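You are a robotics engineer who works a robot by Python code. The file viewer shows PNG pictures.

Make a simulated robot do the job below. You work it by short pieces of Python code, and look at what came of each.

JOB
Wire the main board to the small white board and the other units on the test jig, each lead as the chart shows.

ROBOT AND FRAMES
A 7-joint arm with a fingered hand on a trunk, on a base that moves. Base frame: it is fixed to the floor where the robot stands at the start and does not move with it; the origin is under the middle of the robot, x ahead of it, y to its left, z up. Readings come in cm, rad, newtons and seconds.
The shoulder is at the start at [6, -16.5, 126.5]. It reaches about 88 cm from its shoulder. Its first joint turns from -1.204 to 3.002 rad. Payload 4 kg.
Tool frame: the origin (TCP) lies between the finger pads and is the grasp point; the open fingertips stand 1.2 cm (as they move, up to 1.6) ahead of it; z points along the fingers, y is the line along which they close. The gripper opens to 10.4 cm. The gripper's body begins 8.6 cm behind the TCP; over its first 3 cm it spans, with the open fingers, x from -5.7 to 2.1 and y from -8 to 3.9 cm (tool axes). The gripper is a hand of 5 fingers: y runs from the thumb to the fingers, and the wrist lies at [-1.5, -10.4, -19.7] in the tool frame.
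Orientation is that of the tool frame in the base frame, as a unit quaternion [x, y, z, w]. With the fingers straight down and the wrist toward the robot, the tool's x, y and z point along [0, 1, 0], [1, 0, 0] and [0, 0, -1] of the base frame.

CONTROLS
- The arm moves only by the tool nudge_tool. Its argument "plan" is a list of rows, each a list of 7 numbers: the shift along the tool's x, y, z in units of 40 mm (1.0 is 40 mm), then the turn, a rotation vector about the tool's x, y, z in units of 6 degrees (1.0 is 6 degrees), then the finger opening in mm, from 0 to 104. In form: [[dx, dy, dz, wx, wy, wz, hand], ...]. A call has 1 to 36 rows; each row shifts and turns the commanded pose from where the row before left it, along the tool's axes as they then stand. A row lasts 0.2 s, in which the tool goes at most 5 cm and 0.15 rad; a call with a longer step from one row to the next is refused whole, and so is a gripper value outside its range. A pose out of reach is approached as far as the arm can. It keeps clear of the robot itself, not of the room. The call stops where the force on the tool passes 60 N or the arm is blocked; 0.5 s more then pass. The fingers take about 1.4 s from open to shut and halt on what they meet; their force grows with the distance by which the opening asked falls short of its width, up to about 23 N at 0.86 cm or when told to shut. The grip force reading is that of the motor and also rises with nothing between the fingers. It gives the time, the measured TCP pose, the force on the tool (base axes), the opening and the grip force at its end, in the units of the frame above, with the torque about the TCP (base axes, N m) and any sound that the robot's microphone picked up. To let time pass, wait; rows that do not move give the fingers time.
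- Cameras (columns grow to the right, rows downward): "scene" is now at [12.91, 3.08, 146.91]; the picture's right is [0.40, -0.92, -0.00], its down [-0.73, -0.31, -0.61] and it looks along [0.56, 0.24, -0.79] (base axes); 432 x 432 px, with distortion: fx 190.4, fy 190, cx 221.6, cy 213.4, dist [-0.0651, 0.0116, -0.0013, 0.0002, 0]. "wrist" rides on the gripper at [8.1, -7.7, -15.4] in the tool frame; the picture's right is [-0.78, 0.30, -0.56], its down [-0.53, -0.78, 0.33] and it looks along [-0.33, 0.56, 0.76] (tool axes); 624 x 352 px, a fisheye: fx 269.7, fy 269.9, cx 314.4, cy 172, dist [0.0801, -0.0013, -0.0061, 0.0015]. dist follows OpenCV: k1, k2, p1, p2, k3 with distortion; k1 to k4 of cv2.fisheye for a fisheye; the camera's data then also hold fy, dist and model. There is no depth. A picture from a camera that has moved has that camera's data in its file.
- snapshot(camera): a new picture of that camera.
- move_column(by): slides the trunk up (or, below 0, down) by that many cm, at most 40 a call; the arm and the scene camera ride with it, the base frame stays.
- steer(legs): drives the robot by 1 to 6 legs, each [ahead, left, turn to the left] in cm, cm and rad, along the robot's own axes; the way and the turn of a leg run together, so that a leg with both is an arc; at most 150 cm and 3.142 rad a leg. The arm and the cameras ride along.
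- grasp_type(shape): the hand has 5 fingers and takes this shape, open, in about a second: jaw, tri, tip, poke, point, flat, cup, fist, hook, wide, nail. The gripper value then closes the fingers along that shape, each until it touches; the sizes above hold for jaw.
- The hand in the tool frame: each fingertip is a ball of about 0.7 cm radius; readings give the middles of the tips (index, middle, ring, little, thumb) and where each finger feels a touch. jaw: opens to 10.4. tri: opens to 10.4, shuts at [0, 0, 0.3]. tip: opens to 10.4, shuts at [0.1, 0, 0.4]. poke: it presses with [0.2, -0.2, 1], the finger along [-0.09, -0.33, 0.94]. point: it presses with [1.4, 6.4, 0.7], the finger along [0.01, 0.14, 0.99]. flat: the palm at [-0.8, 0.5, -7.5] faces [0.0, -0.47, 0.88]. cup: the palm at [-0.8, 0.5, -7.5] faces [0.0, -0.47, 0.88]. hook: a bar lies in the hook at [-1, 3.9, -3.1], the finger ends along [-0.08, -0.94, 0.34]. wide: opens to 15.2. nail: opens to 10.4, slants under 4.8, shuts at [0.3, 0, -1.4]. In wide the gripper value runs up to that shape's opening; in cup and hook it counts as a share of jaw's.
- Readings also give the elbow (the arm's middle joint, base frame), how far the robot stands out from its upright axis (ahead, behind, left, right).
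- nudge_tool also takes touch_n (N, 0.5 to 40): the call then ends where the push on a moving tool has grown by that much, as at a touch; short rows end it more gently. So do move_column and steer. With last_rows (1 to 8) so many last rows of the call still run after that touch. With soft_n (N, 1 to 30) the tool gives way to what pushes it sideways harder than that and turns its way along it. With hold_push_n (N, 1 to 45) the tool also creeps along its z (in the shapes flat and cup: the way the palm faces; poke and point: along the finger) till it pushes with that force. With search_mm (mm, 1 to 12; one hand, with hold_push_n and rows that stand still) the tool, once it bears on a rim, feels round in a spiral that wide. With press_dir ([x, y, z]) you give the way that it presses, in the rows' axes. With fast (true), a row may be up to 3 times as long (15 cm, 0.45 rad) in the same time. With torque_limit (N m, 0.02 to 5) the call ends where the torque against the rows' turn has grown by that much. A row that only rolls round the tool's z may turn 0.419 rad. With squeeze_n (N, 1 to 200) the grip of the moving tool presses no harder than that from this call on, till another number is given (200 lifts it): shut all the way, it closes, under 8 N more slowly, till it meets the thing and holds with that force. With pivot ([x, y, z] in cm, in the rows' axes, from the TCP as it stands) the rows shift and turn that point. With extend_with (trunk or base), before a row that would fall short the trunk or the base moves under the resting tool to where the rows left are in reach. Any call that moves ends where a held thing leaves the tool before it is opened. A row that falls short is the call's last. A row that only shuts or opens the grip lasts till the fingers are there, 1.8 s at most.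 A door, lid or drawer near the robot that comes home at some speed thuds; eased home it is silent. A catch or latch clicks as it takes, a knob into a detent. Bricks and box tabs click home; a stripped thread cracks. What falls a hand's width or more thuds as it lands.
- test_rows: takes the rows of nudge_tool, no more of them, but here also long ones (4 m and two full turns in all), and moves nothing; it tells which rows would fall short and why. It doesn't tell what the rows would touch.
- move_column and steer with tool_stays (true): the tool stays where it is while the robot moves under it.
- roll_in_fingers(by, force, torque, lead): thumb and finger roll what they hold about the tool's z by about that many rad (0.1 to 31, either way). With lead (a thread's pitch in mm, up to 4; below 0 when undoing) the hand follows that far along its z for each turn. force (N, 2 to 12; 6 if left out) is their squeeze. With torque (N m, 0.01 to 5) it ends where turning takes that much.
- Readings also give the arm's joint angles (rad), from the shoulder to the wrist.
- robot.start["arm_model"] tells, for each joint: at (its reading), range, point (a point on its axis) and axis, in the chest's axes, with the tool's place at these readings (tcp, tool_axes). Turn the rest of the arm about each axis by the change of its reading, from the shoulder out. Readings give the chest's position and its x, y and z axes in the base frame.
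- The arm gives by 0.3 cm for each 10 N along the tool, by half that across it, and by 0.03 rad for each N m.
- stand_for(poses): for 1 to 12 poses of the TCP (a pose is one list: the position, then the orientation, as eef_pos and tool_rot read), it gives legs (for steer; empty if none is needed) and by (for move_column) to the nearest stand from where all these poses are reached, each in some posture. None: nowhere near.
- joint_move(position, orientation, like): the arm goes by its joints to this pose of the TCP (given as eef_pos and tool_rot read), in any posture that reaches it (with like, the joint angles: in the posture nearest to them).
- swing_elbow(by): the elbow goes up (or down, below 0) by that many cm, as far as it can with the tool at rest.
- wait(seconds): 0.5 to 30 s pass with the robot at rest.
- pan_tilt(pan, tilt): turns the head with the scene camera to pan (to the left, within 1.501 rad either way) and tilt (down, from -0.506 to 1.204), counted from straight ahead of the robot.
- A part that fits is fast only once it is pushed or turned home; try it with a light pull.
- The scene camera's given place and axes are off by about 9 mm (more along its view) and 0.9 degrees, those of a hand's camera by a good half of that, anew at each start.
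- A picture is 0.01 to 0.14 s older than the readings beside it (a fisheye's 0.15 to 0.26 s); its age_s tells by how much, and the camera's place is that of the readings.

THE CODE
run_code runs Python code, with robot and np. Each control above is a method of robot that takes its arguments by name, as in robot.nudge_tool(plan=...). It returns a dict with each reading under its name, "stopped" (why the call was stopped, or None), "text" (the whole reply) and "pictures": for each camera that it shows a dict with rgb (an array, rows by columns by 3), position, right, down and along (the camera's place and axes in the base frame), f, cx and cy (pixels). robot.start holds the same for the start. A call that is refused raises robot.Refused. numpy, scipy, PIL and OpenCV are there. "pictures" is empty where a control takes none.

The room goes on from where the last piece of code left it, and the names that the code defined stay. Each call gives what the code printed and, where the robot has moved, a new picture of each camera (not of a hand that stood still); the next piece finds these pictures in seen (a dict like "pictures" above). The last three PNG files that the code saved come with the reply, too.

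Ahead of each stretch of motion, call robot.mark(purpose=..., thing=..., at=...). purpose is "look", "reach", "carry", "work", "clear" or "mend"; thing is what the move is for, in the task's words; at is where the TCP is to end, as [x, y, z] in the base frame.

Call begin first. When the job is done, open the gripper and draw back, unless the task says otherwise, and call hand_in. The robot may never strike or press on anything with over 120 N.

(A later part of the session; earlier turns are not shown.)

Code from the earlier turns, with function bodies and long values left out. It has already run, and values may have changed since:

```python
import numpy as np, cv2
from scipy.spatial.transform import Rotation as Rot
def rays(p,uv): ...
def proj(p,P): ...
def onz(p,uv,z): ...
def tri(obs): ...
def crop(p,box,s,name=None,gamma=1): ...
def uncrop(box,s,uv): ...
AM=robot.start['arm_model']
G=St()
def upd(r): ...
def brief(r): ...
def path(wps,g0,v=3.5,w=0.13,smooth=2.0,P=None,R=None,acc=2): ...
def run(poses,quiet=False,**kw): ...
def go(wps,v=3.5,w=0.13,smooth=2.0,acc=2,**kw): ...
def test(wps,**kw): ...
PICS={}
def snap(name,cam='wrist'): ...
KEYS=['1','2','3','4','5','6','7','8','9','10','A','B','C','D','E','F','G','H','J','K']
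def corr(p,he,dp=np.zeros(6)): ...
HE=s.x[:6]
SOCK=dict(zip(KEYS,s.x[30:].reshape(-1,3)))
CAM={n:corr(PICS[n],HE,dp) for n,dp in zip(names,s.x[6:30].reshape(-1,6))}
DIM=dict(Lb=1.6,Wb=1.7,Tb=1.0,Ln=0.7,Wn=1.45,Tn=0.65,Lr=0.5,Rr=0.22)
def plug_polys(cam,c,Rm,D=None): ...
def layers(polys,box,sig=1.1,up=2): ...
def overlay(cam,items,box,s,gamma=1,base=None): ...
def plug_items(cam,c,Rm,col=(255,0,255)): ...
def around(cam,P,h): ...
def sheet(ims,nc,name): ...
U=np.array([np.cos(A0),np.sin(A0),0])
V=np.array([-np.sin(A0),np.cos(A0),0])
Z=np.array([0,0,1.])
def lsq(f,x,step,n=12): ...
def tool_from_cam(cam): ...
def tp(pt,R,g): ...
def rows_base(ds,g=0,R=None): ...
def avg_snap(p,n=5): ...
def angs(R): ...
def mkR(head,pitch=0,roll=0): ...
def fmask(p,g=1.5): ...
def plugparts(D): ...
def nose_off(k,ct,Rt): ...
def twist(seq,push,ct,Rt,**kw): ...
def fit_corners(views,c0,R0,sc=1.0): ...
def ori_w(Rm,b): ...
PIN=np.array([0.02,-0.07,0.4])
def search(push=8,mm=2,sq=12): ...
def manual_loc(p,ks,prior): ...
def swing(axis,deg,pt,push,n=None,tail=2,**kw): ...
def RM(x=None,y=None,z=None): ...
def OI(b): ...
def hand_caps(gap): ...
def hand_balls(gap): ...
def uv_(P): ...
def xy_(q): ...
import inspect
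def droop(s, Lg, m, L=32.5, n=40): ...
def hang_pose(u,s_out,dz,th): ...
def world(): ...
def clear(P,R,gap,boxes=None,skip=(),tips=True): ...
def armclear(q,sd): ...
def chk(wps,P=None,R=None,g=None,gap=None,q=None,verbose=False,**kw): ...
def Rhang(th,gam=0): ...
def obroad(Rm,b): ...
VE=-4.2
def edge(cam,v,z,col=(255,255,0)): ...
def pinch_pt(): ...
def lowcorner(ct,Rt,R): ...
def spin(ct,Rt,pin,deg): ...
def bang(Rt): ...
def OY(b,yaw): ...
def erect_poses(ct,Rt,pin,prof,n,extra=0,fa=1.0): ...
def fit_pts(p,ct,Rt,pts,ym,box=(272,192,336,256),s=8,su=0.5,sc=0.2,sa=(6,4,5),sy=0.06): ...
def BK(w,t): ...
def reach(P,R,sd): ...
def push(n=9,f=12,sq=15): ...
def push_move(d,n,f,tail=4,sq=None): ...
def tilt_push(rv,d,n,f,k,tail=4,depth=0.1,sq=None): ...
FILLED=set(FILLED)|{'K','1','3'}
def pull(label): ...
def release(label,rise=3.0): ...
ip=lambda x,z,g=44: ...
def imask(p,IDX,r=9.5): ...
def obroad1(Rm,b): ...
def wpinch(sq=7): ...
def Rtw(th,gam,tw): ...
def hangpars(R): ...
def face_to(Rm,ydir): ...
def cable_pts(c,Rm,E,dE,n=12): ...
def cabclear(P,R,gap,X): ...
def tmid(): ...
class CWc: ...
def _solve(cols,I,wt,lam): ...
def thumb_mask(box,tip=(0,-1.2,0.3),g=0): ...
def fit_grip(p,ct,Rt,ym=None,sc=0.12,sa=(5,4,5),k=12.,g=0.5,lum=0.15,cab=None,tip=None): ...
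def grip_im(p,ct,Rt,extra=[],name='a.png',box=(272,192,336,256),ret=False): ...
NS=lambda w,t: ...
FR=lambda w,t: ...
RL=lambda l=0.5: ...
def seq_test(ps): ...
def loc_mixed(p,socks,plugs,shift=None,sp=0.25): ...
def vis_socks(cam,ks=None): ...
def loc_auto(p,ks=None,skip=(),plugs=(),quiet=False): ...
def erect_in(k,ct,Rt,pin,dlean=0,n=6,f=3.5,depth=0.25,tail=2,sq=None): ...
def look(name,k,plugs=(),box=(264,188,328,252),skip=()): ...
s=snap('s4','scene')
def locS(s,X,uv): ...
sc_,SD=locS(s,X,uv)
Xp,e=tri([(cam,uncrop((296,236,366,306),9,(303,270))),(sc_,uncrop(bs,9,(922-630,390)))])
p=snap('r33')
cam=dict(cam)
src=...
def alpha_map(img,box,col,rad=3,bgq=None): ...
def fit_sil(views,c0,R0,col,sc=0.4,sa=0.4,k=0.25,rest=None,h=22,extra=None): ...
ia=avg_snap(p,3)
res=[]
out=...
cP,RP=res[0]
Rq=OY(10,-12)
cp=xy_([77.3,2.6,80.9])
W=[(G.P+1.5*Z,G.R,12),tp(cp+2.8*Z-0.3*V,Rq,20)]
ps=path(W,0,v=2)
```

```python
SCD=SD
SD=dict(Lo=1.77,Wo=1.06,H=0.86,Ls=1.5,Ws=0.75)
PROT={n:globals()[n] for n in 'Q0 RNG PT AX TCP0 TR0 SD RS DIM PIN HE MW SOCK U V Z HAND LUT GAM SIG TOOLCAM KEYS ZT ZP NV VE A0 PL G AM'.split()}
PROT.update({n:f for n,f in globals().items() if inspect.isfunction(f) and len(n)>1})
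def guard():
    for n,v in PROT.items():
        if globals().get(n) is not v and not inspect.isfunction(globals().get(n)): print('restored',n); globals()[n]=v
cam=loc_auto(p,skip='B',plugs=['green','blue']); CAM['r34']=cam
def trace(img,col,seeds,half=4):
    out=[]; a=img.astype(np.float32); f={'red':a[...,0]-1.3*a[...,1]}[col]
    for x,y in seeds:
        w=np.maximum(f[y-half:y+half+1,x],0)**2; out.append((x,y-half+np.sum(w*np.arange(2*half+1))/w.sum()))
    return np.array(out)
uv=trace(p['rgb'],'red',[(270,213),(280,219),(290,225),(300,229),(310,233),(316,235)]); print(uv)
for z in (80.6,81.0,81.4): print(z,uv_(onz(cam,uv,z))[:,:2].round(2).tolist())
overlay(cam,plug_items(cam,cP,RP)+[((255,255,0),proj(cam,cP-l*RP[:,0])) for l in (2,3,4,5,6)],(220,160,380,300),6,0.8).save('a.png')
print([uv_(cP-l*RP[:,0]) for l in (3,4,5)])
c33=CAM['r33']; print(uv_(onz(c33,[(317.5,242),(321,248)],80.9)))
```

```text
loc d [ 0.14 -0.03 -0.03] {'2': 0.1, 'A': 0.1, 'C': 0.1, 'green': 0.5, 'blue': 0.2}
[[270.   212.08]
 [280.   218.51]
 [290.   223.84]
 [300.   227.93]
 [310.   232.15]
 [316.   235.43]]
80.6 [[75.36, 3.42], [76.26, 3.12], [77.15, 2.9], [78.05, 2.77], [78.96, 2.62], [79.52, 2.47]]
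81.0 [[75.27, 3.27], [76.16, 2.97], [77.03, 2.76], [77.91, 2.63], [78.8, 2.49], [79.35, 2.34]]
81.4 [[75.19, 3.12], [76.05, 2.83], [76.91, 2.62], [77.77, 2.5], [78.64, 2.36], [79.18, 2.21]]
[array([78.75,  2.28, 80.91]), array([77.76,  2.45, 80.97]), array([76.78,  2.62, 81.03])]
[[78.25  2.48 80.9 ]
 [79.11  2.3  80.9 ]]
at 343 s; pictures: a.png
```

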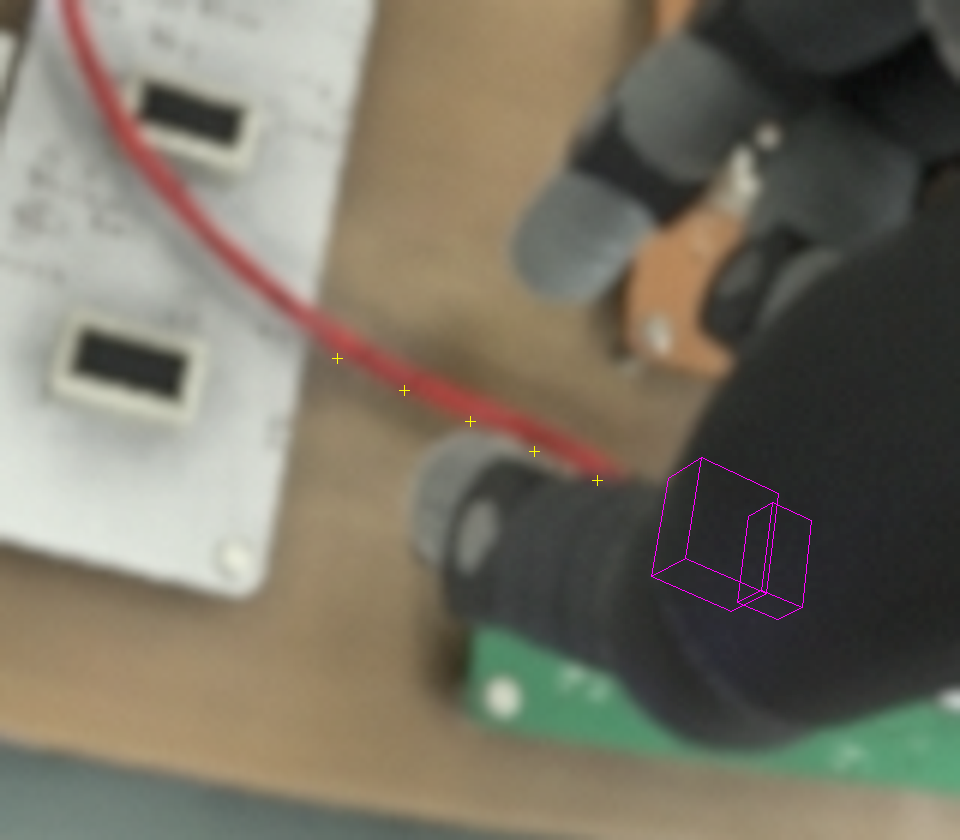

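```python
G.P,G.R=tool_from_cam(cam); cp=xy_([77.15,2.72,81.0])
w=tp(cp,Rq,14); print(clear(*w))
r=go([tp(cp+1.2*Z,Rq,15),w],v=1.2,smooth=1,touch_n=3)
r=upd(robot.nudge_tool(plan=[[0,0,0,0,0,0,0]],squeeze_n=4)); G.g=0; brief(r); print(r['fingertips'])
p=snap('r35'); crop(p,(240,170,380,290),6,'a.png',0.8)
Rrel=OY(45,-35); rel=tp(xy_([88.5,VE-4,77]),Rrel,0)
W=[(G.P+4*Z+0.5*U-0.5*V,G.R,0),tp(xy_([84,-3.5,86.5]),OY(30,-25),0),tp(xy_([87.5,VE-4,82]),OY(42,-33),0),rel]
chk(W,gap=5,v=3); ps=path(W,0,v=3); print(seq_test(ps))
```

```text
(0.56, 'whiteb', [0.0, -1.5, 0.4])
t 344.4 | eef_pos [76.93, 6.34, 81.32] | tool_rot [0.08, 0.993, 0.006, -0.088] | wrist_force [0.3, -0.8, 0.3] | wrist_torque [0.0, 0.0, 0.0] | finger_gap 1.37 | grip_force 0.1 | joint angles [-0.223, 0.468, -0.215, 2.15, 0.154, -1.169, 0.686] | elbow [92.76, -33.69, 95.28]
   >> None ["joints allow a turn about the tool's z of: [1.571, -4.189]"]
   err [-0.11 -0.06 -0.07] [-0.1   0.14  0.11]
t 345.5 | eef_pos [76.92, 6.35, 81.36] | tool_rot [0.08, 0.993, 0.007, -0.088] | wrist_force [-0.5, -0.8, 0.4] | wrist_torque [-0.03, 0.0, 0.01] | finger_gap 0.03 | grip_force 4.0 | joint angles [-0.223, 0.468, -0.215, 2.15, 0.154, -1.169, 0.686] | elbow [92.76, -33.69, 95.28]
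   >> None ['mean force: [0.04, 0.26, 0.08]', "joints allow a turn about the tool's z of: [1.571, -4.189]"]
[[0.19, 0.38, 0.43], [-0.91, -0.41, -4.68], [-2.54, -0.72, -5.53], [-3.58, -0.8, -6.3], [-0.02, -0.55, 0.42]]
rows 11 clear [1.05, 1.94, 3.01, 3.74, 4.2, 4.36, 4.38, 3.96, 2.71, 2.18, 2.06] min (1.05, 'whiteb', [0.0, -1.0, 0.4]) arm (16.3, 'keys') ik 0.0 margin 0.2 q [-0.87  0.65  0.14  1.93  1.03 -0.12  0.56]
every row is in reach
at 346 s; pictures: scene, wrist, a.png
```

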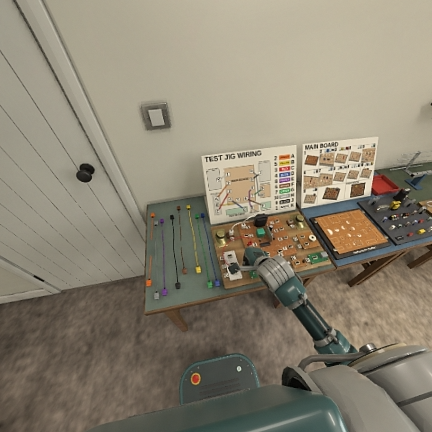

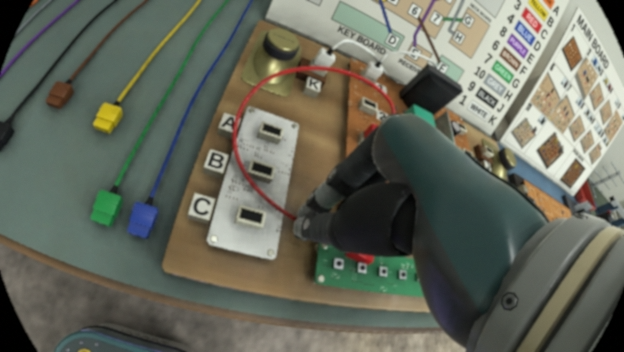

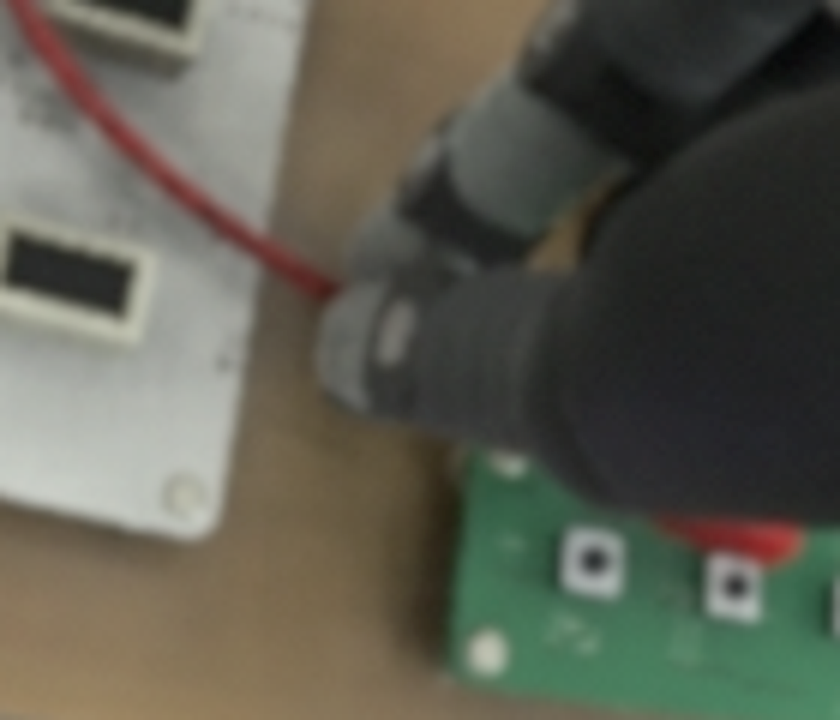

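```python
r=go([(G.P+2.5*Z+0.3*U,G.R,0)],v=2)
p=snap('r36'); crop(p,(200,120,420,310),5,'a.png',0.8)
```

```text
t 347.0 | eef_pos [77.23, 6.38, 83.99] | tool_rot [0.08, 0.993, 0.007, -0.088] | wrist_force [-0.3, -0.1, -0.3] | wrist_torque [0.02, -0.01, 0.01] | finger_gap 0.03 | grip_force 3.7 | joint angles [-0.202, 0.487, -0.192, 2.213, 0.188, -1.248, 0.686] | elbow [93.28, -32.73, 95.6]
   >> None ["joints allow a turn about the tool's z of: [1.396, -4.189]"]
   err [0.01 0.02 0.13] [ 0.  0. -0.]
at 347 s; pictures: scene, wrist, a.png
```

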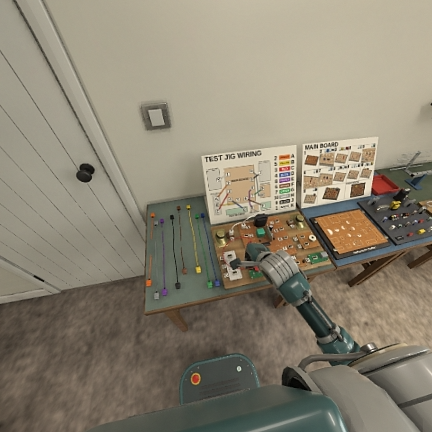

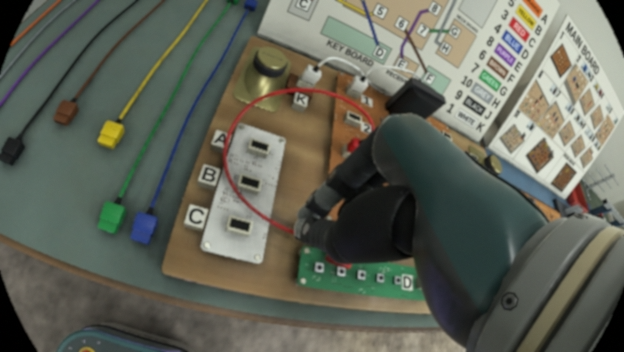

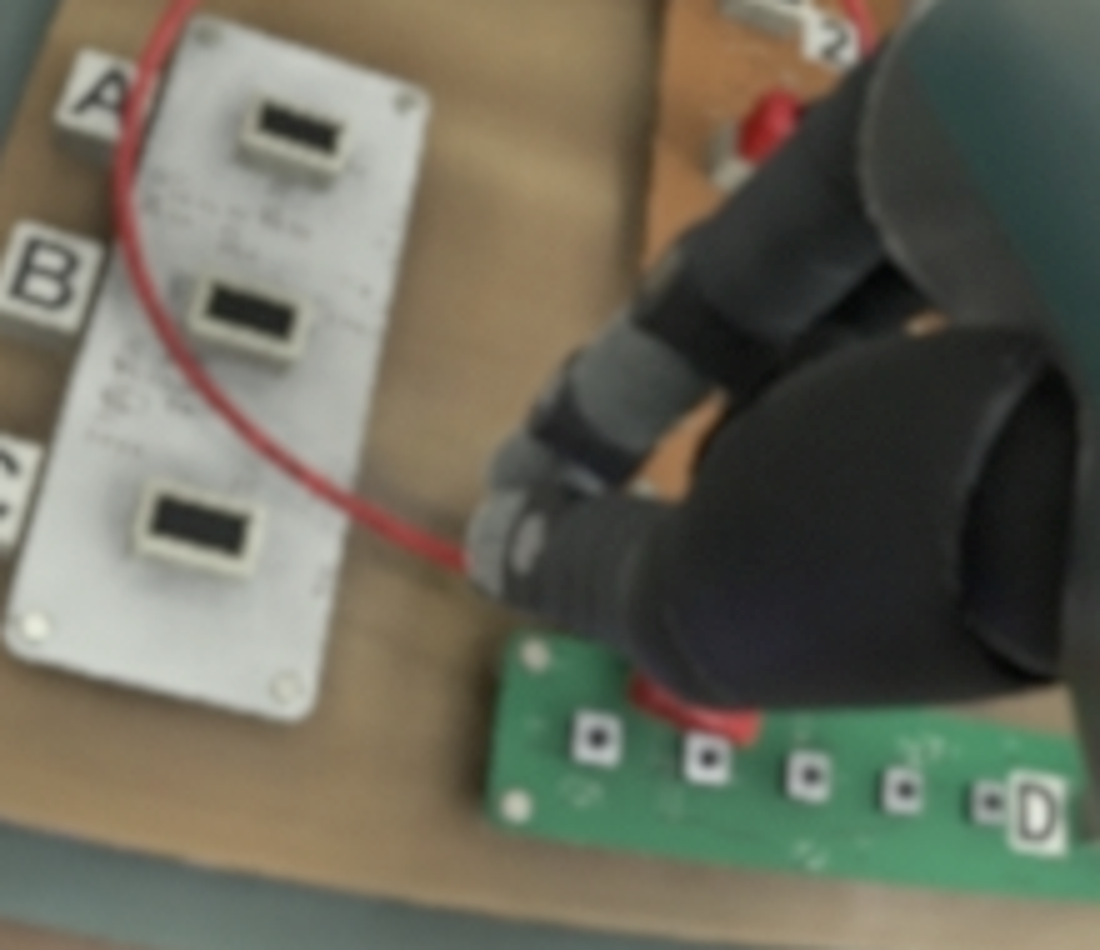

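```python
def follow(img,p0,d0,col='red',n=40,step=3,half=3.5):
    a=img.astype(np.float32); f={'red':lambda:a[...,0]-1.3*a[...,1]}[col](); pts=[]; p_=np.array(p0,float); d=np.array(d0,float); d/=np.linalg.norm(d)
    for i in range(n):
        nn=np.array([-d[1],d[0]]); ts=np.linspace(-half,half,29); q=(p_+ts[:,None]*nn).astype(np.float32)
        v=cv2.remap(f,q[:,:1].copy(),q[:,1:].copy(),cv2.INTER_LINEAR).ravel(); w=np.maximum(v-max(v.min(),0.4*v.max()),0)
        if v.max()<8 or w.sum()==0: break
        p_=p_+nn*np.sum(w*ts)/w.sum(); pts.append(p_.copy())
        if len(pts)>2: d=pts[-1]-pts[-3]; d/=np.linalg.norm(d)
        p_=p_+step*d
    return np.array(pts)
a=follow(PICS['r34']['rgb'],(316,235),(-1,-0.45),n=60); b=follow(PICS['r33']['rgb'],(299,203),(0,-1),n=30); b2=follow(PICS['r33']['rgb'],(322,251),(-0.55,-0.8),n=4)
def curve_tri(c1,uv1,c2,uv2):
    t=np.linspace(0,len(uv2)-1,400); d2=rays(c2,np.c_[np.interp(t,np.arange(len(uv2)),uv2[:,0]),np.interp(t,np.arange(len(uv2)),uv2[:,1])]); bl=c2['position']-c1['position']; out=[]
    for d in rays(c1,uv1):
        n=np.cross(bl,d); n/=np.linalg.norm(n); e=d2@n; js=np.where(e[:-1]*e[1:]<0)[0]
        for j in js:
            s=np.linalg.lstsq(np.c_[d,-d2[j]],bl,rcond=None)[0]; out.append(c1['position']+s[0]*d)
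    return np.array(out)
print(uv_(curve_tri(CAM['r33'],np.vstack([b2,b[::2]]),CAM['r34'],a)))
overlay(CAM['r33'],[((255,255,0),[u]) for u in np.vstack([b2,b])],(240,90,400,290),4).save('a.png')
```

```text
[[79.46  2.46 80.71]
 [79.11  2.55 80.69]
 [78.85  2.66 80.59]
 [74.16  3.91 80.83]
 [73.67  4.15 80.94]
 [73.26  4.44 81.02]
 [72.83  4.7  81.14]
 [72.39  4.94 81.37]
 [72.07  5.26 81.45]
 [71.76  5.59 81.51]
 [71.48  5.92 81.65]
 [71.24  6.28 81.78]
 [70.97  6.6  81.95]
 [70.79  7.   82.07]
 [70.68  7.45 82.18]
 [70.57  7.92 82.28]
 [70.52  8.37 82.48]
 [70.48  8.86 82.63]]
at 347 s; pictures: a.png
```

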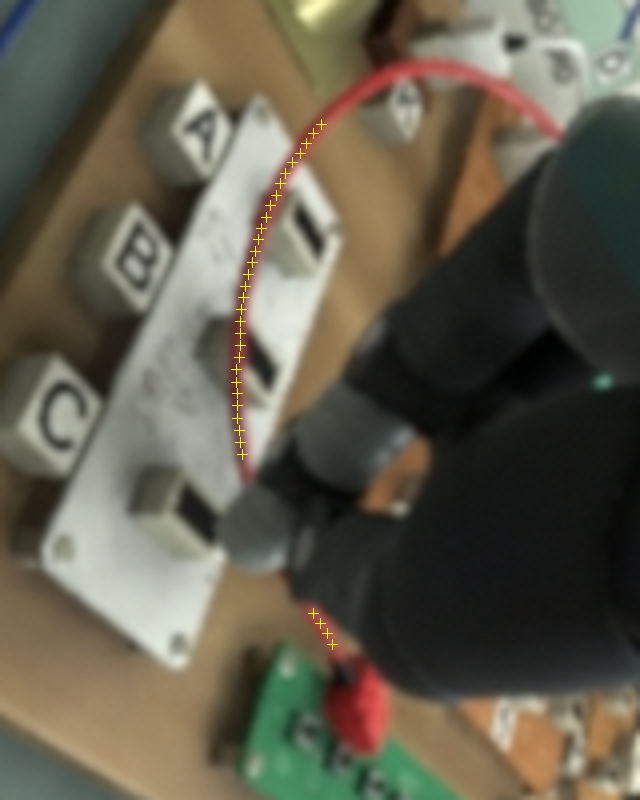

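```python
cam=loc_auto(p,skip='B',plugs=['green','blue']); G.P,G.R=tool_from_cam(cam); cp=xy_([77.1,2.92,80.5])
w=tp(cp,Rq,14); print(clear(*w))
r=go([tp(cp+1.8*Z,Rq,15),w],v=1.2,smooth=1,touch_n=3)
p=snap('r37'); cam=loc_auto(p,skip='B',plugs=['green','blue']); Pc,Rc=tool_from_cam(cam); d=cp-(Pc+Rc.apply(PIN)); print(uv_(d))
r=upd(robot.nudge_tool(plan=(rows_base([d],g=14) if np.linalg.norm(d)>0.15 else [])+[[0,0,0,0,0,0,0]],squeeze_n=4)); G.g=0; brief(r); print(r['fingertips'])
p=snap('r38'); sheet([crop(PICS['r37'],(240,170,380,290),5,gamma=0.8),crop(p,(240,170,380,290),5,gamma=0.8)],2,'a.png')
```

```text
loc d [ 0.   -0.1   0.02] {'2': 0.0, 'A': 0.1, 'C': 0.2, 'green': 0.4, 'blue': 0.2}
(0.33, 'whiteb', [0.0, -1.5, 0.4])
t 351.0 | eef_pos [76.87, 6.7, 80.82] | tool_rot [0.08, 0.993, 0.007, -0.088] | wrist_force [-0.4, 0.1, 0.2] | wrist_torque [0.02, -0.03, 0.01] | finger_gap 1.42 | grip_force 0.0 | joint angles [-0.22, 0.463, -0.216, 2.131, 0.15, -1.155, 0.681] | elbow [92.09, -33.71, 95.25]
   >> None ["joints allow a turn about the tool's z of: [1.571, -4.189]"]
   err [-0.11  0.11 -0.07] [0.01 0.13 0.1 ]
loc d [ 0.03 -0.05 -0.  ] {'2': 0.0, 'A': 0.2, 'C': 0.2, 'green': 0.5, 'blue': 0.2}
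[0.07 0.   0.07]
t 352.1 | eef_pos [76.89, 6.69, 80.83] | tool_rot [0.08, 0.993, 0.007, -0.088] | wrist_force [-0.2, 0.1, 0.7] | wrist_torque [0.0, 0.03, -0.02] | finger_gap 0.0 | grip_force 3.8 | joint angles [-0.22, 0.463, -0.216, 2.131, 0.15, -1.155, 0.681] | elbow [92.09, -33.71, 95.25]
   >> None ['mean force: [-0.24, 0.02, -0.02]', "joints allow a turn about the tool's z of: [1.571, -4.189]"]
[[0.19, 0.61, 0.48], [-0.9, -0.25, -4.59], [-2.53, -0.68, -5.51], [-3.6, -0.8, -6.22], [0.01, -0.68, 0.42]]
at 352 s; pictures: scene, wrist, a.png
```

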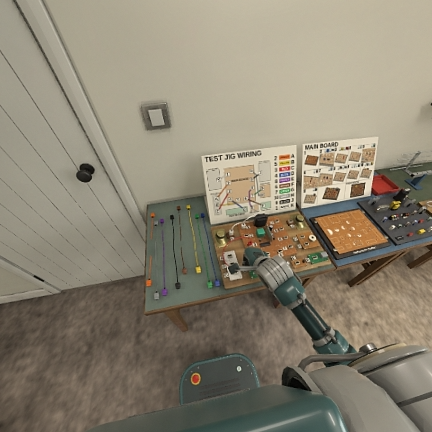

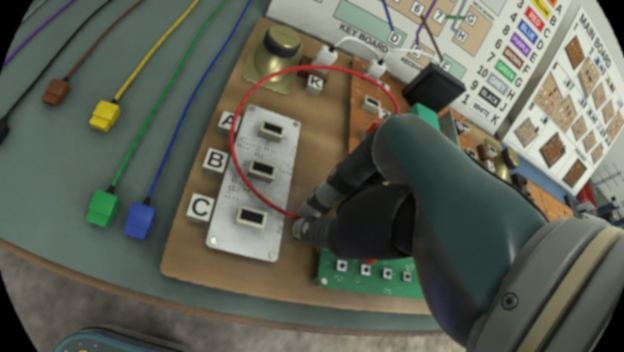

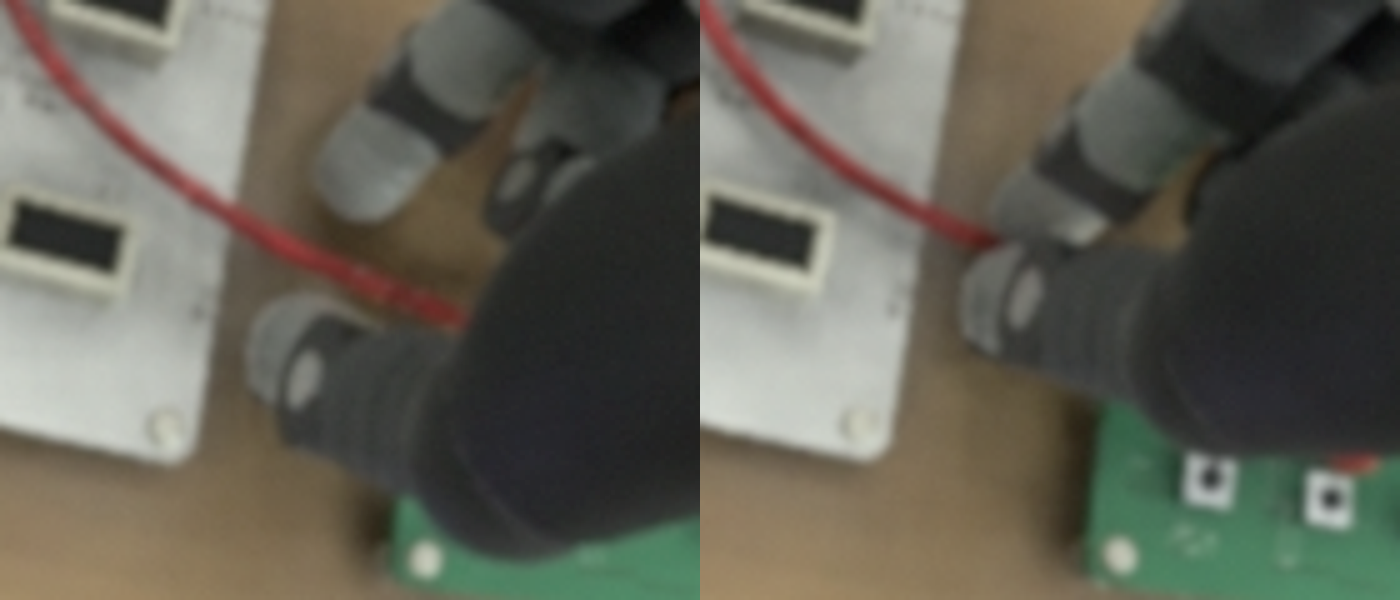

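```python
W=[(G.P+4*Z+0.5*U-0.3*V,G.R,0),tp(xy_([84,-3.5,86.5]),OY(30,-25),0),tp(xy_([87.5,VE-4,82]),OY(42,-33),0),rel]
robot.mark(purpose="mend",thing="red lead, free plug, to hang over the bench edge",at=rel[0].tolist())
r=go(W,v=2.8)
p=snap('r39'); s=snap('s6','scene'); sheet([crop(p,(0,0,624,352),1.5),crop(s,(210,210,330,330),4,gamma=0.8)],2,'a.png')
```

```text
t 355.9 | eef_pos [88.87, -4.1, 77.25] | tool_rot [0.257, 0.888, 0.107, -0.365] | wrist_force [1.0, 0.3, 0.9] | wrist_torque [-0.01, -0.03, 0.01] | finger_gap 0.0 | grip_force 4.3 | joint angles [-0.871, 0.614, 0.161, 1.944, 1.016, -0.143, 0.548] | elbow [97.72, -48.28, 106.38]
   >> None ["joints allow a turn about the tool's z of: [2.618, -5.236]"]
   err [-0.21  0.03 -0.02] [-0.03 -0.3  -0.03]
at 356 s; pictures: scene, wrist, a.png
```

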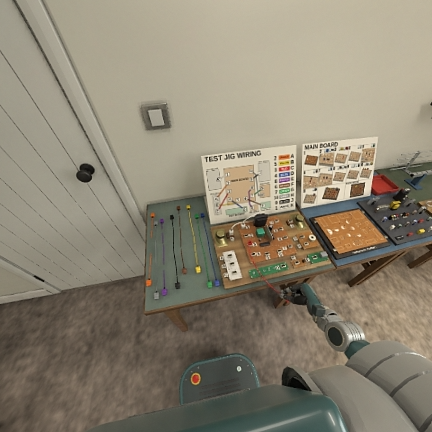

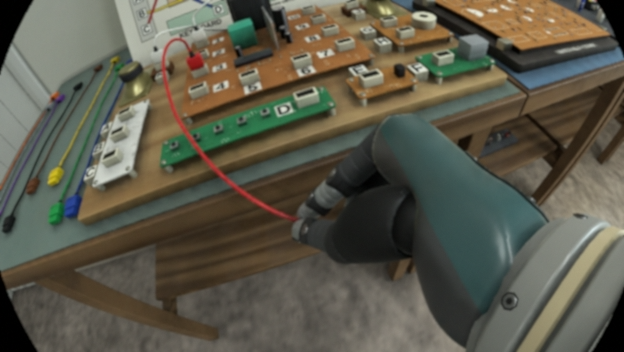

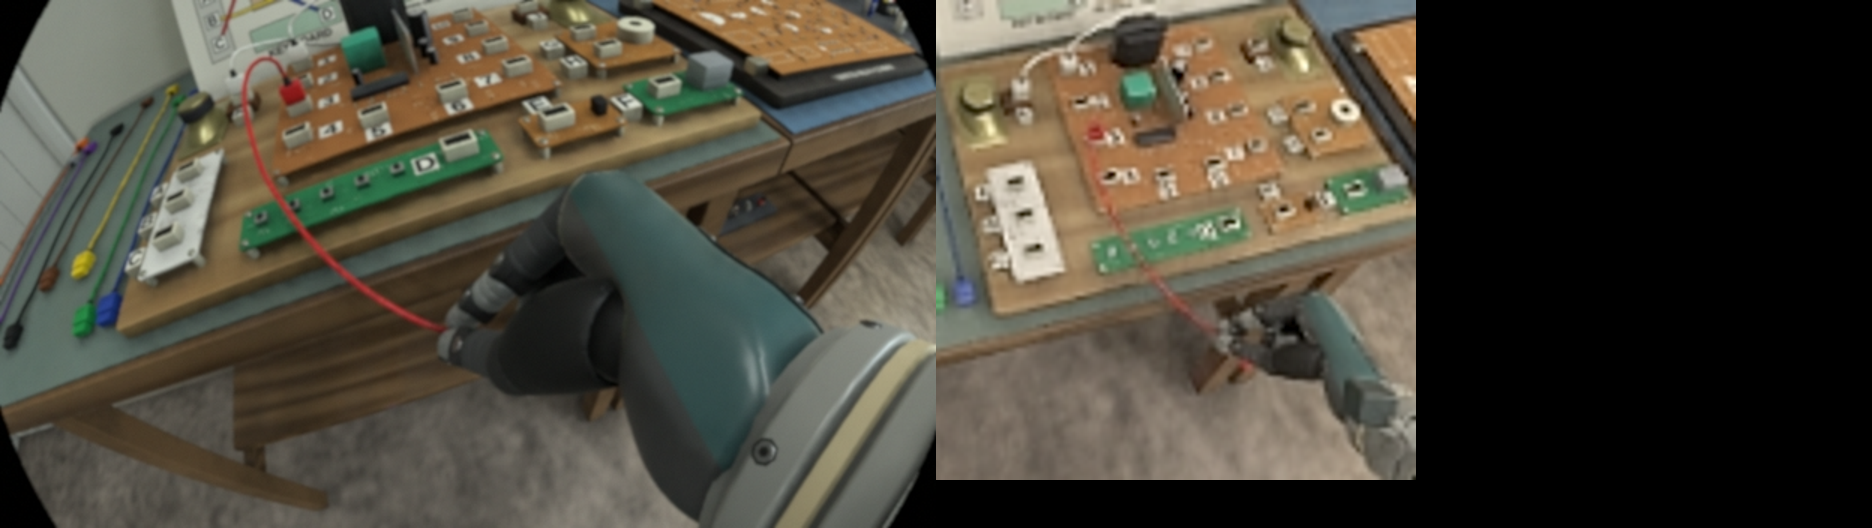

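```python
w=tp(xy_([89.5,VE-4.2,75]),OY(45,-45),0); print(clear(w[0],w[1],28))
ps=path([w],0,v=2)+[(w[0],w[1],28)]
r=run(ps)
robot.wait(seconds=0.6)
p=snap('r40'); s=snap('s7','scene'); sheet([crop(p,(0,0,624,352),1.5),crop(s,(210,210,330,330),4,gamma=0.8)],2,'a.png')
```

```text
(1.79, 'slab', [0.2, 3.1, -1.2])
t 358.4 | eef_pos [90.08, -4.39, 75.43] | tool_rot [0.331, 0.862, 0.138, -0.357] | wrist_force [-0.7, -0.6, -0.3] | wrist_torque [-0.02, 0.03, 0.02] | finger_gap 2.86 | grip_force 0.0 | joint angles [-0.822, 0.372, 0.243, 1.915, 0.894, -0.208, 0.553] | elbow [90.54, -50.58, 102.92]
   >> None ["joints allow a turn about the tool's z of: [0.698, -5.061]"]
   err [ 0.02 -0.06  0.16] [ 0.09 -0.04  0.26]
at 359 s; pictures: scene, wrist, a.png
```

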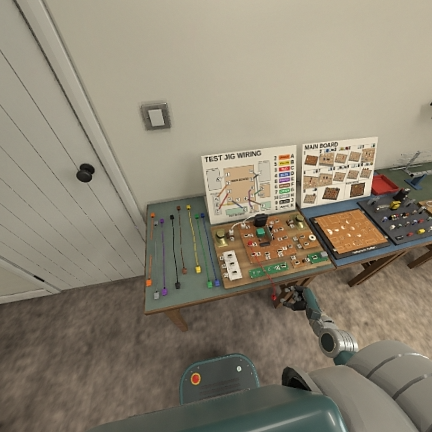

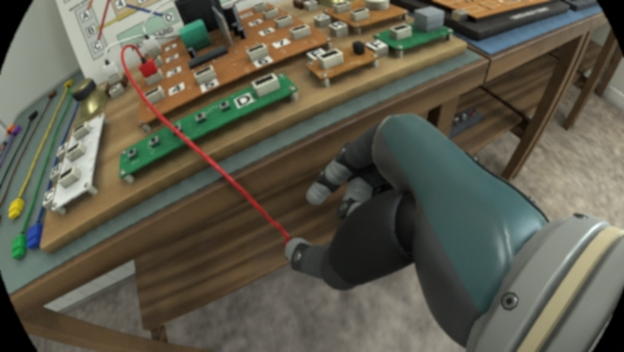

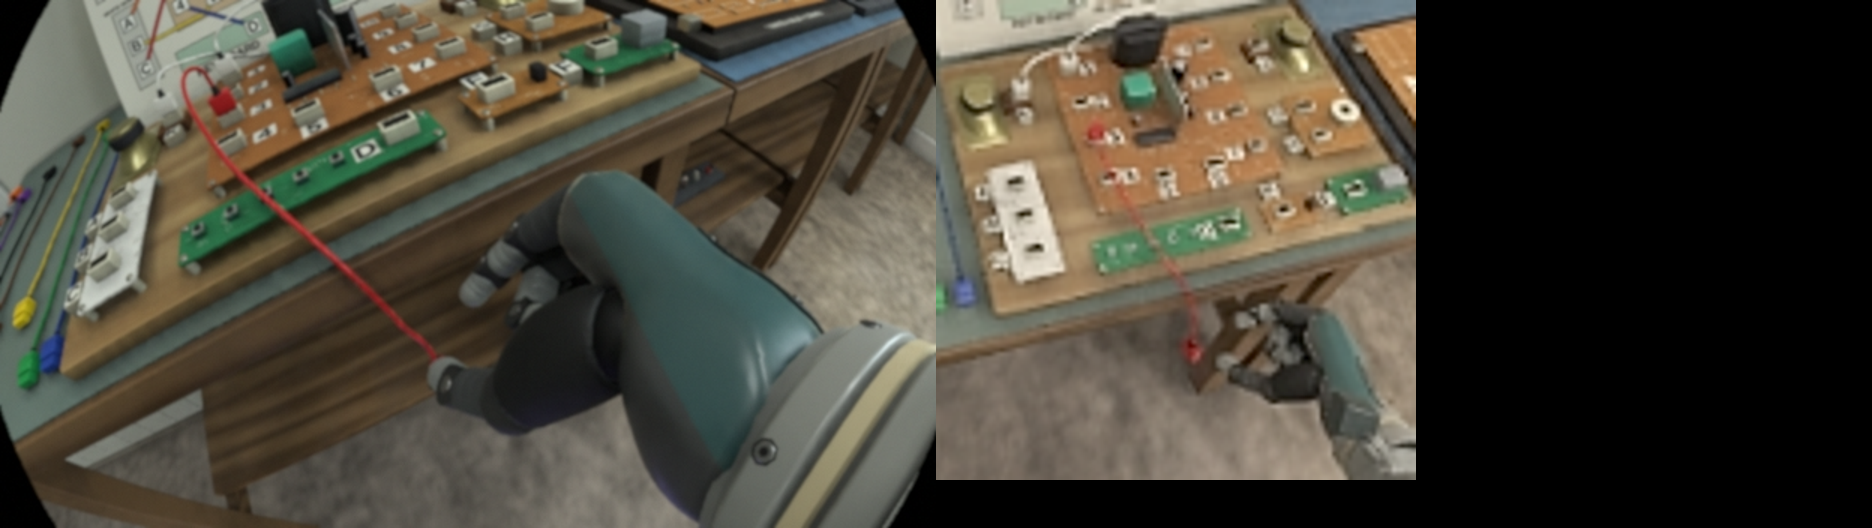

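```python
sc_=corr(s,np.zeros(6),SCD); u_=uncrop((210,210,330,330),4,(1192-936,349)); d=rays(sc_,u_)[0]
cam=loc_auto(p,skip=['4']); CAM['r40']=cam
a=follow(p['rgb'],(287,238),(-0.65,-0.75),n=30); d2=rays(cam,a)
for vv in (-6.5,-7.2,-8): t_=(vv-sc_['position']@V)/(d@V); X_=sc_['position']+t_*d; print(uv_(X_),proj(cam,X_))
c1=sc_['position']+d*(-7.2-sc_['position']@V)/(d@V)
Rg=OY(40,-45); zt=Rg.apply([0,0,1.]); xt=Rg.apply([1.,0,0])
pre=tp(c1-2.6*zt-2.0*xt,Rg,28); print(uv_(pre[0]),uv_(G.P)); chk([pre],v=2); print(seq_test(path([pre],28,v=2)))
robot.mark(purpose="reach",thing="red lead, free plug, by its broad faces",at=tp(c1,Rg,0)[0].tolist())
r=go([pre],v=2,touch_n=4)
p=snap('r41'); cam=corr(p,HE); CAM['r41']=cam; s=snap('s8','scene'); sc_=corr(s,np.zeros(6),SCD)
sheet([overlay(cam,plug_items(cam,c1,Rtw(80,-10,0)),(240,180,340,280),6,0.7),crop(s,(255,270,305,320),12,gamma=0.7)],2,'a.png')
```

```text
loc d [ 0.01 -0.03 -0.11] {'5': 0.1, '6': 0.3, '7': 0.0, 'B': 0.0, 'C': 0.2, 'D': 0.1, 'E': 0.1, 'F': 0.2}
[87.95 -6.5  68.36] [[293.48 245.51]]
[87.   -7.2  71.28] [[279.25 244.05]]
[85.91 -8.   74.62] [[257.89 241.65]]
[89.51 -9.61 72.28] [89.77 -8.62 75.43]
rows 4 clear [1.96, 2.31, 2.84, 3.05] min (1.96, 'slab', [0.2, 3.1, -1.2]) arm (18.8, 'slab') ik 0.0 margin 0.34 q [-0.77  0.28  0.25  1.86  0.78 -0.26  0.52]
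every row is in reach
t 361.5 | eef_pos [89.81, -5.43, 72.24] | tool_rot [0.341, 0.875, 0.123, -0.321] | wrist_force [0.6, 0.0, 0.6] | wrist_torque [-0.02, -0.01, 0.01] | finger_gap 2.87 | grip_force 0.1 | joint angles [-0.78, 0.283, 0.25, 1.866, 0.784, -0.258, 0.52] | elbow [87.95, -50.65, 101.16]
   >> None ["joints allow a turn about the tool's z of: [0.524, -5.061]"]
   err [-0.05 -0.04 -0.04] [-0.01  0.3  -0.2 ]
at 361 s; pictures: scene, wrist, a.png
```

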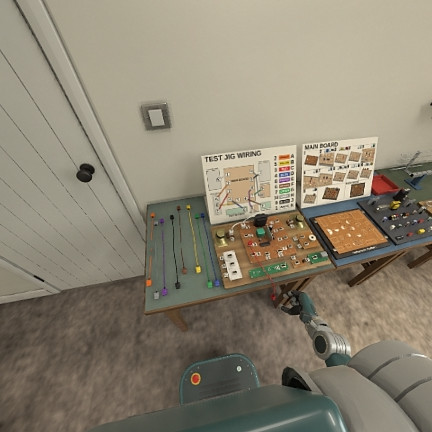

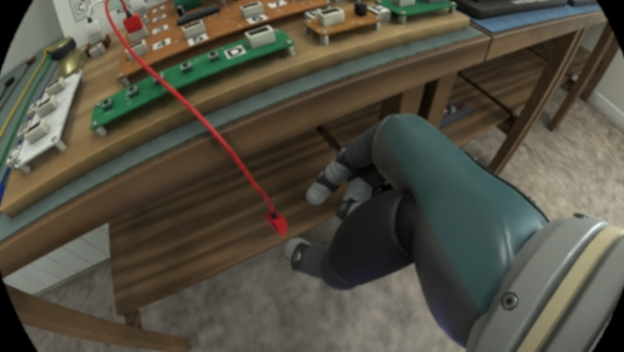

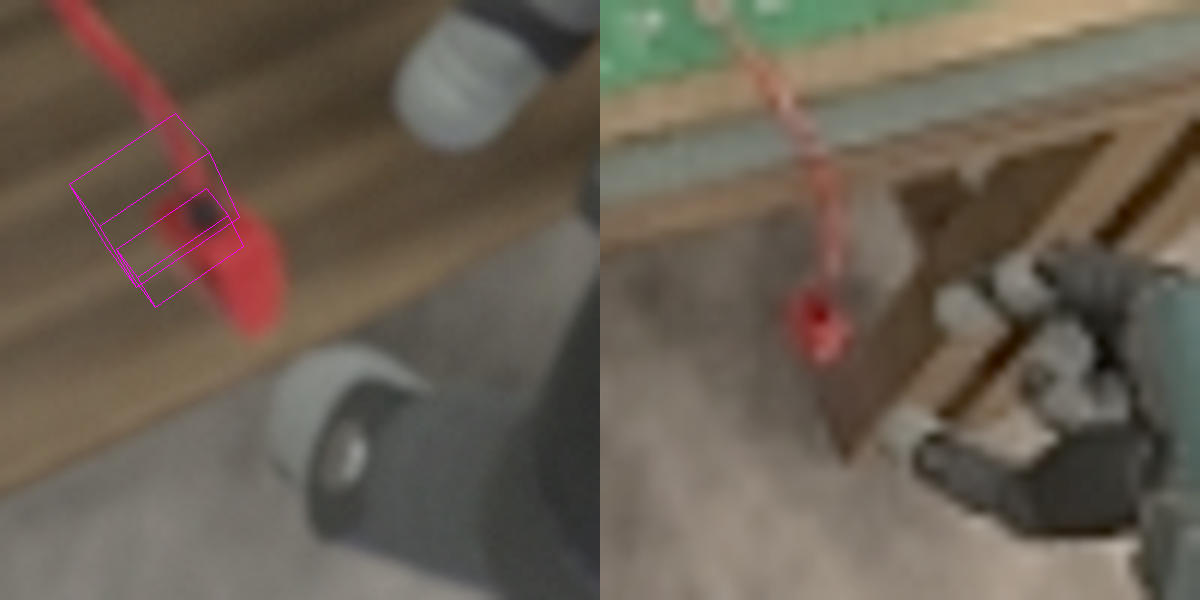

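```python
cam=loc_auto(p,skip=['4']); CAM['r41']=cam; ia=avg_snap(p,3)
def scene_cam(name):
    s=snap(name,'scene'); s['rgb']=np.mean([s['rgb']]+[robot.snapshot(camera='scene')['pictures']['scene']['rgb'] for i in range(3)],0).astype(np.uint8); c0=corr(s,np.zeros(6),SCD)
    g=cv2.GaussianBlur(s['rgb'].astype(np.float32).max(2),(0,0),0.4); ks=[k for k in KEYS if k not in FILLED]
    def score(d,k):
        o=np.array([(a,0,0) for a in (-.4,0,.4)]+[(a,b,0) for a in (-.5,0,.5) for b in (-.6,.6)])@np.array([U,V,Z]); uv=(proj(c0,SOCK[k]+o)+d).astype(np.float32)
        v=cv2.remap(g,uv[:,:1].copy(),uv[:,1:].copy(),cv2.INTER_CUBIC).ravel(); return max(v[3:].mean()-v[:3].mean(),0)
    gs=np.arange(-2,2.01,0.2); S=np.array([[sum(score(np.array([a,b]),k) for k in ks) for a in gs] for b in gs]); j=np.unravel_index(S.argmax(),S.shape); d=np.array([gs[j[1]],gs[j[0]]])
    c0['cx']+=d[0]; c0['cy']+=d[1]; print('scene shift',d); return c0
sc_=scene_cam('s9')
Xp,e=tri([(cam,(277,223)),(sc_,uncrop((255,270,305,320),12,(820-600,328)))]); print(uv_(Xp),e)
out=[]; res=[]
for tw in (0,45,90,135):
    c_,R_,e=fit_sil([(cam,ia,None,1.1),(sc_,sc_['rgb'],None,0.8)],Xp+0.2*Z,Rtw(80,-10,tw),'red',sc=0.5,sa=0.5); print(uv_(c_),hangpars(R_),round(e)); res.append((e,c_,R_))
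    out+=[overlay(cam,plug_items(cam,c_,R_),around(cam,Xp,20),9,0.75),overlay(sc_,plug_items(sc_,c_,R_),around(sc_,Xp,10),18,0.8)]
sheet(out[0::2]+out[1::2],4,'a.png')
```

```text
loc d [0.06 0.04 0.02] {'B': 0.1, 'C': 0.0, 'D': 0.0}
scene shift [-0.2 -0.4]
[87.64 -6.63 68.26] [array([ 0.3, -0.9]), array([-0.1,  0.2])]
[87.72 -5.45 66.33] droop 64 gam -14 t-yaw 1 t_z 0.43 807
[87.6  -6.71 68.76] droop 79 gam 13 t-yaw -70 t_z 0.10 151
[87.6  -6.71 68.75] droop 79 gam 13 t-yaw -70 t_z 0.10 149
[87.64 -6.54 68.61] droop -23 gam 6 t-yaw -86 t_z -0.37 620
at 361 s; pictures: a.png
```

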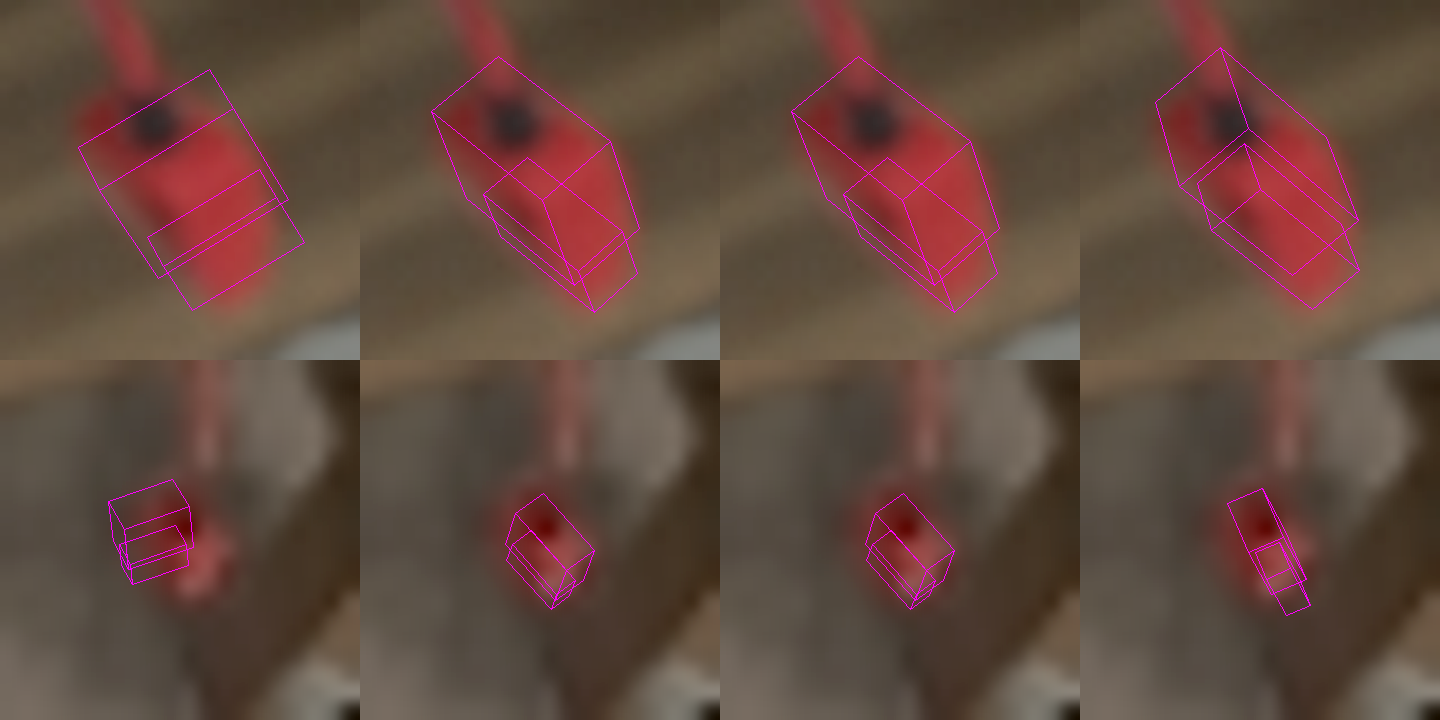

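```python
e,c1,R1_=min(res,key=lambda t:t[0]); R1_=face_to(R1_,U+V)
X=cable_pts(c1,R1_,xy_([87,VE,78.6]),(0.6*V+0.8*Z))
for b in (20,26,32,40,50):
    R_=obroad1(R1_,b); w=tp(c1-0.1*R1_[:,0],R_,20); print(b,clear(*w),cabclear(*w,X[2:]),test([w]).split('\n')[0][:150])
    chk([w],v=2)
```

```text
20 (0.39, 'slab', [1.0, 3.0, -5.9]) (1.0, [-0.7, 0.6, -2.9]) every row is in reach
rows 8 clear [2.98, 2.65, 2.25, 1.94, 1.53, 1.01, 0.56, 0.39] min (0.39, 'slab', [1.0, 3.0, -5.9]) arm (9.9, 'slab') ik 0.0 margin 0.05 q [-0.35 -0.35  0.44  1.92 -0.41 -0.94  0.85]
26 (1.02, 'slab', [1.0, 3.0, -5.9]) (1.26, [-0.7, 0.6, -2.9]) every row is in reach
rows 7 clear [2.98, 2.64, 2.26, 1.97, 1.56, 1.16, 1.02] min (1.02, 'slab', [1.0, 3.0, -5.9]) arm (10.8, 'slab') ik 0.0 margin 0.05 q [-0.39 -0.35  0.46  1.93 -0.3  -0.84  0.84]
32 (1.61, 'slab', [0.9, 3.1, -5.3]) (1.54, [-0.7, 0.6, -2.9]) every row is in reach
rows 7 clear [2.99, 2.71, 2.41, 2.23, 1.96, 1.7, 1.61] min (1.61, 'slab', [0.9, 3.1, -5.3]) arm (11.8, 'slab') ik 0.0 margin 0.05 q [-0.42 -0.35  0.48  1.92 -0.17 -0.73  0.82]
40 (2.38, 'slab', [0.9, 3.1, -5.3]) (1.9, [-0.7, 0.6, -2.9]) every row is in reach
rows 6 clear [3.0, 2.74, 2.55, 2.5, 2.42, 2.38] min (2.38, 'slab', [0.9, 3.1, -5.3]) arm (13.0, 'slab') ik 0.0 margin 0.05 q [-0.46 -0.35  0.52  1.89  0.04 -0.59  0.74]
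50 (3.27, 'slab', [0.8, 3.2, -4.7]) (2.06, [0.0, -2.0, -0.0]) every row is in reach
rows 6 clear [3.03, 2.88, 2.86, 3.04, 3.21, 3.27] min (2.86, 'slab', [0.6, 3.4, -3.4]) arm (14.6, 'slab') ik 0.0 margin 0.09 q [-0.52 -0.31  0.51  1.83  0.35 -0.41  0.63]
at 361 s; pictures: scene, wrist
```

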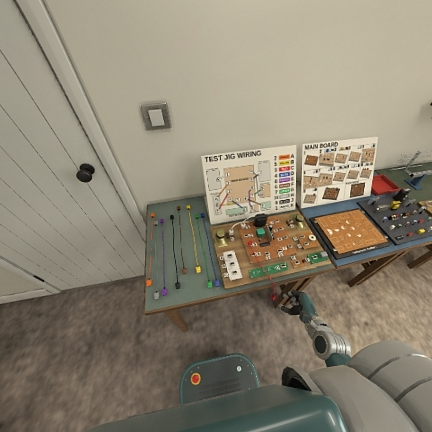

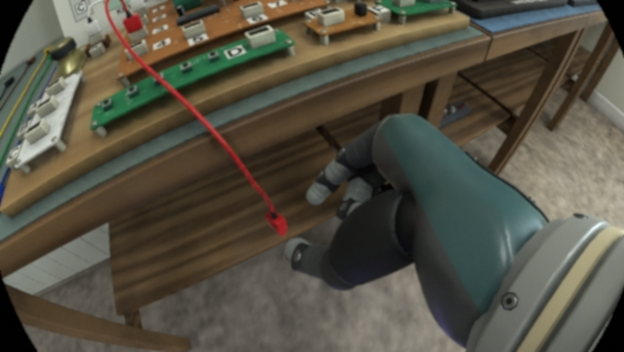

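```python
Rg=obroad1(R1_,29); wv=R1_[:,1]*np.sign(R1_[:,1]@-Rg.apply([1.,0,0]))
pre=tp(c1+1.9*wv-0.4*R1_[:,0],Rg,26); chk([pre],v=1.8); print(seq_test(path([pre],28,v=1.8)))
r=go([pre],v=1.8,touch_n=4)
p=snap('r42'); cam=corr(p,HE); CAM['r42']=cam; ib=avg_snap(p,3)
c2,R2_,e=fit_sil([(CAM['r41'],ia,None,1.1),(cam,ib,fmask(p,0.5),1.1),(sc_,sc_['rgb'],None,0.8)],c1,R1_,'red',sc=0.5,sa=0.2); print(uv_(c2),hangpars(R2_),e)
c3,R3,e=fit_sil([(cam,ib,fmask(p,0.5),1.1)],c2,R2_,'red',sc=0.08,sa=0.04); print(uv_(c3),hangpars(R3),e)
sheet([overlay(cm,plug_items(cm,c_,R_),around(cm,c_,28),8,0.7) for cm,c_,R_ in ((CAM['r41'],c2,R2_),(cam,c3,R3))],2,'a.png')
```

```text
rows 7 clear [3.07, 2.98, 2.92, 2.91, 2.92, 2.87, 2.84] min (2.84, 'slab', [0.8, 3.3, -4.7]) arm (13.0, 'slab') ik 0.0 margin 0.05 q [-0.45 -0.35  0.49  1.97 -0.18 -0.79  0.8 ]
every row is in reach
t 364.7 | eef_pos [89.02, -4.3, 69.73] | tool_rot [0.555, 0.812, 0.055, -0.171] | wrist_force [-0.3, 0.0, 0.6] | wrist_torque [0.0, -0.01, 0.02] | finger_gap 2.71 | grip_force 0.0 | joint angles [-0.599, 0.202, 0.054, 1.97, -0.314, -0.949, 1.571] | elbow [84.7, -46.14, 96.64]
   >> None ["joints allow a turn about the tool's z of: [1.92, -5.76]"]
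   err [ 0.29  0.05 -0.07] [-0.22 -0.05 -0.05]
[87.63 -6.51 68.45] droop 82 gam 6 t-yaw -70 t_z 0.06 319.8308069762304
[87.68 -6.48 68.33] droop 83 gam 3 t-yaw -72 t_z 0.05 81.71712236801875
at 365 s; pictures: scene, wrist, a.png
```

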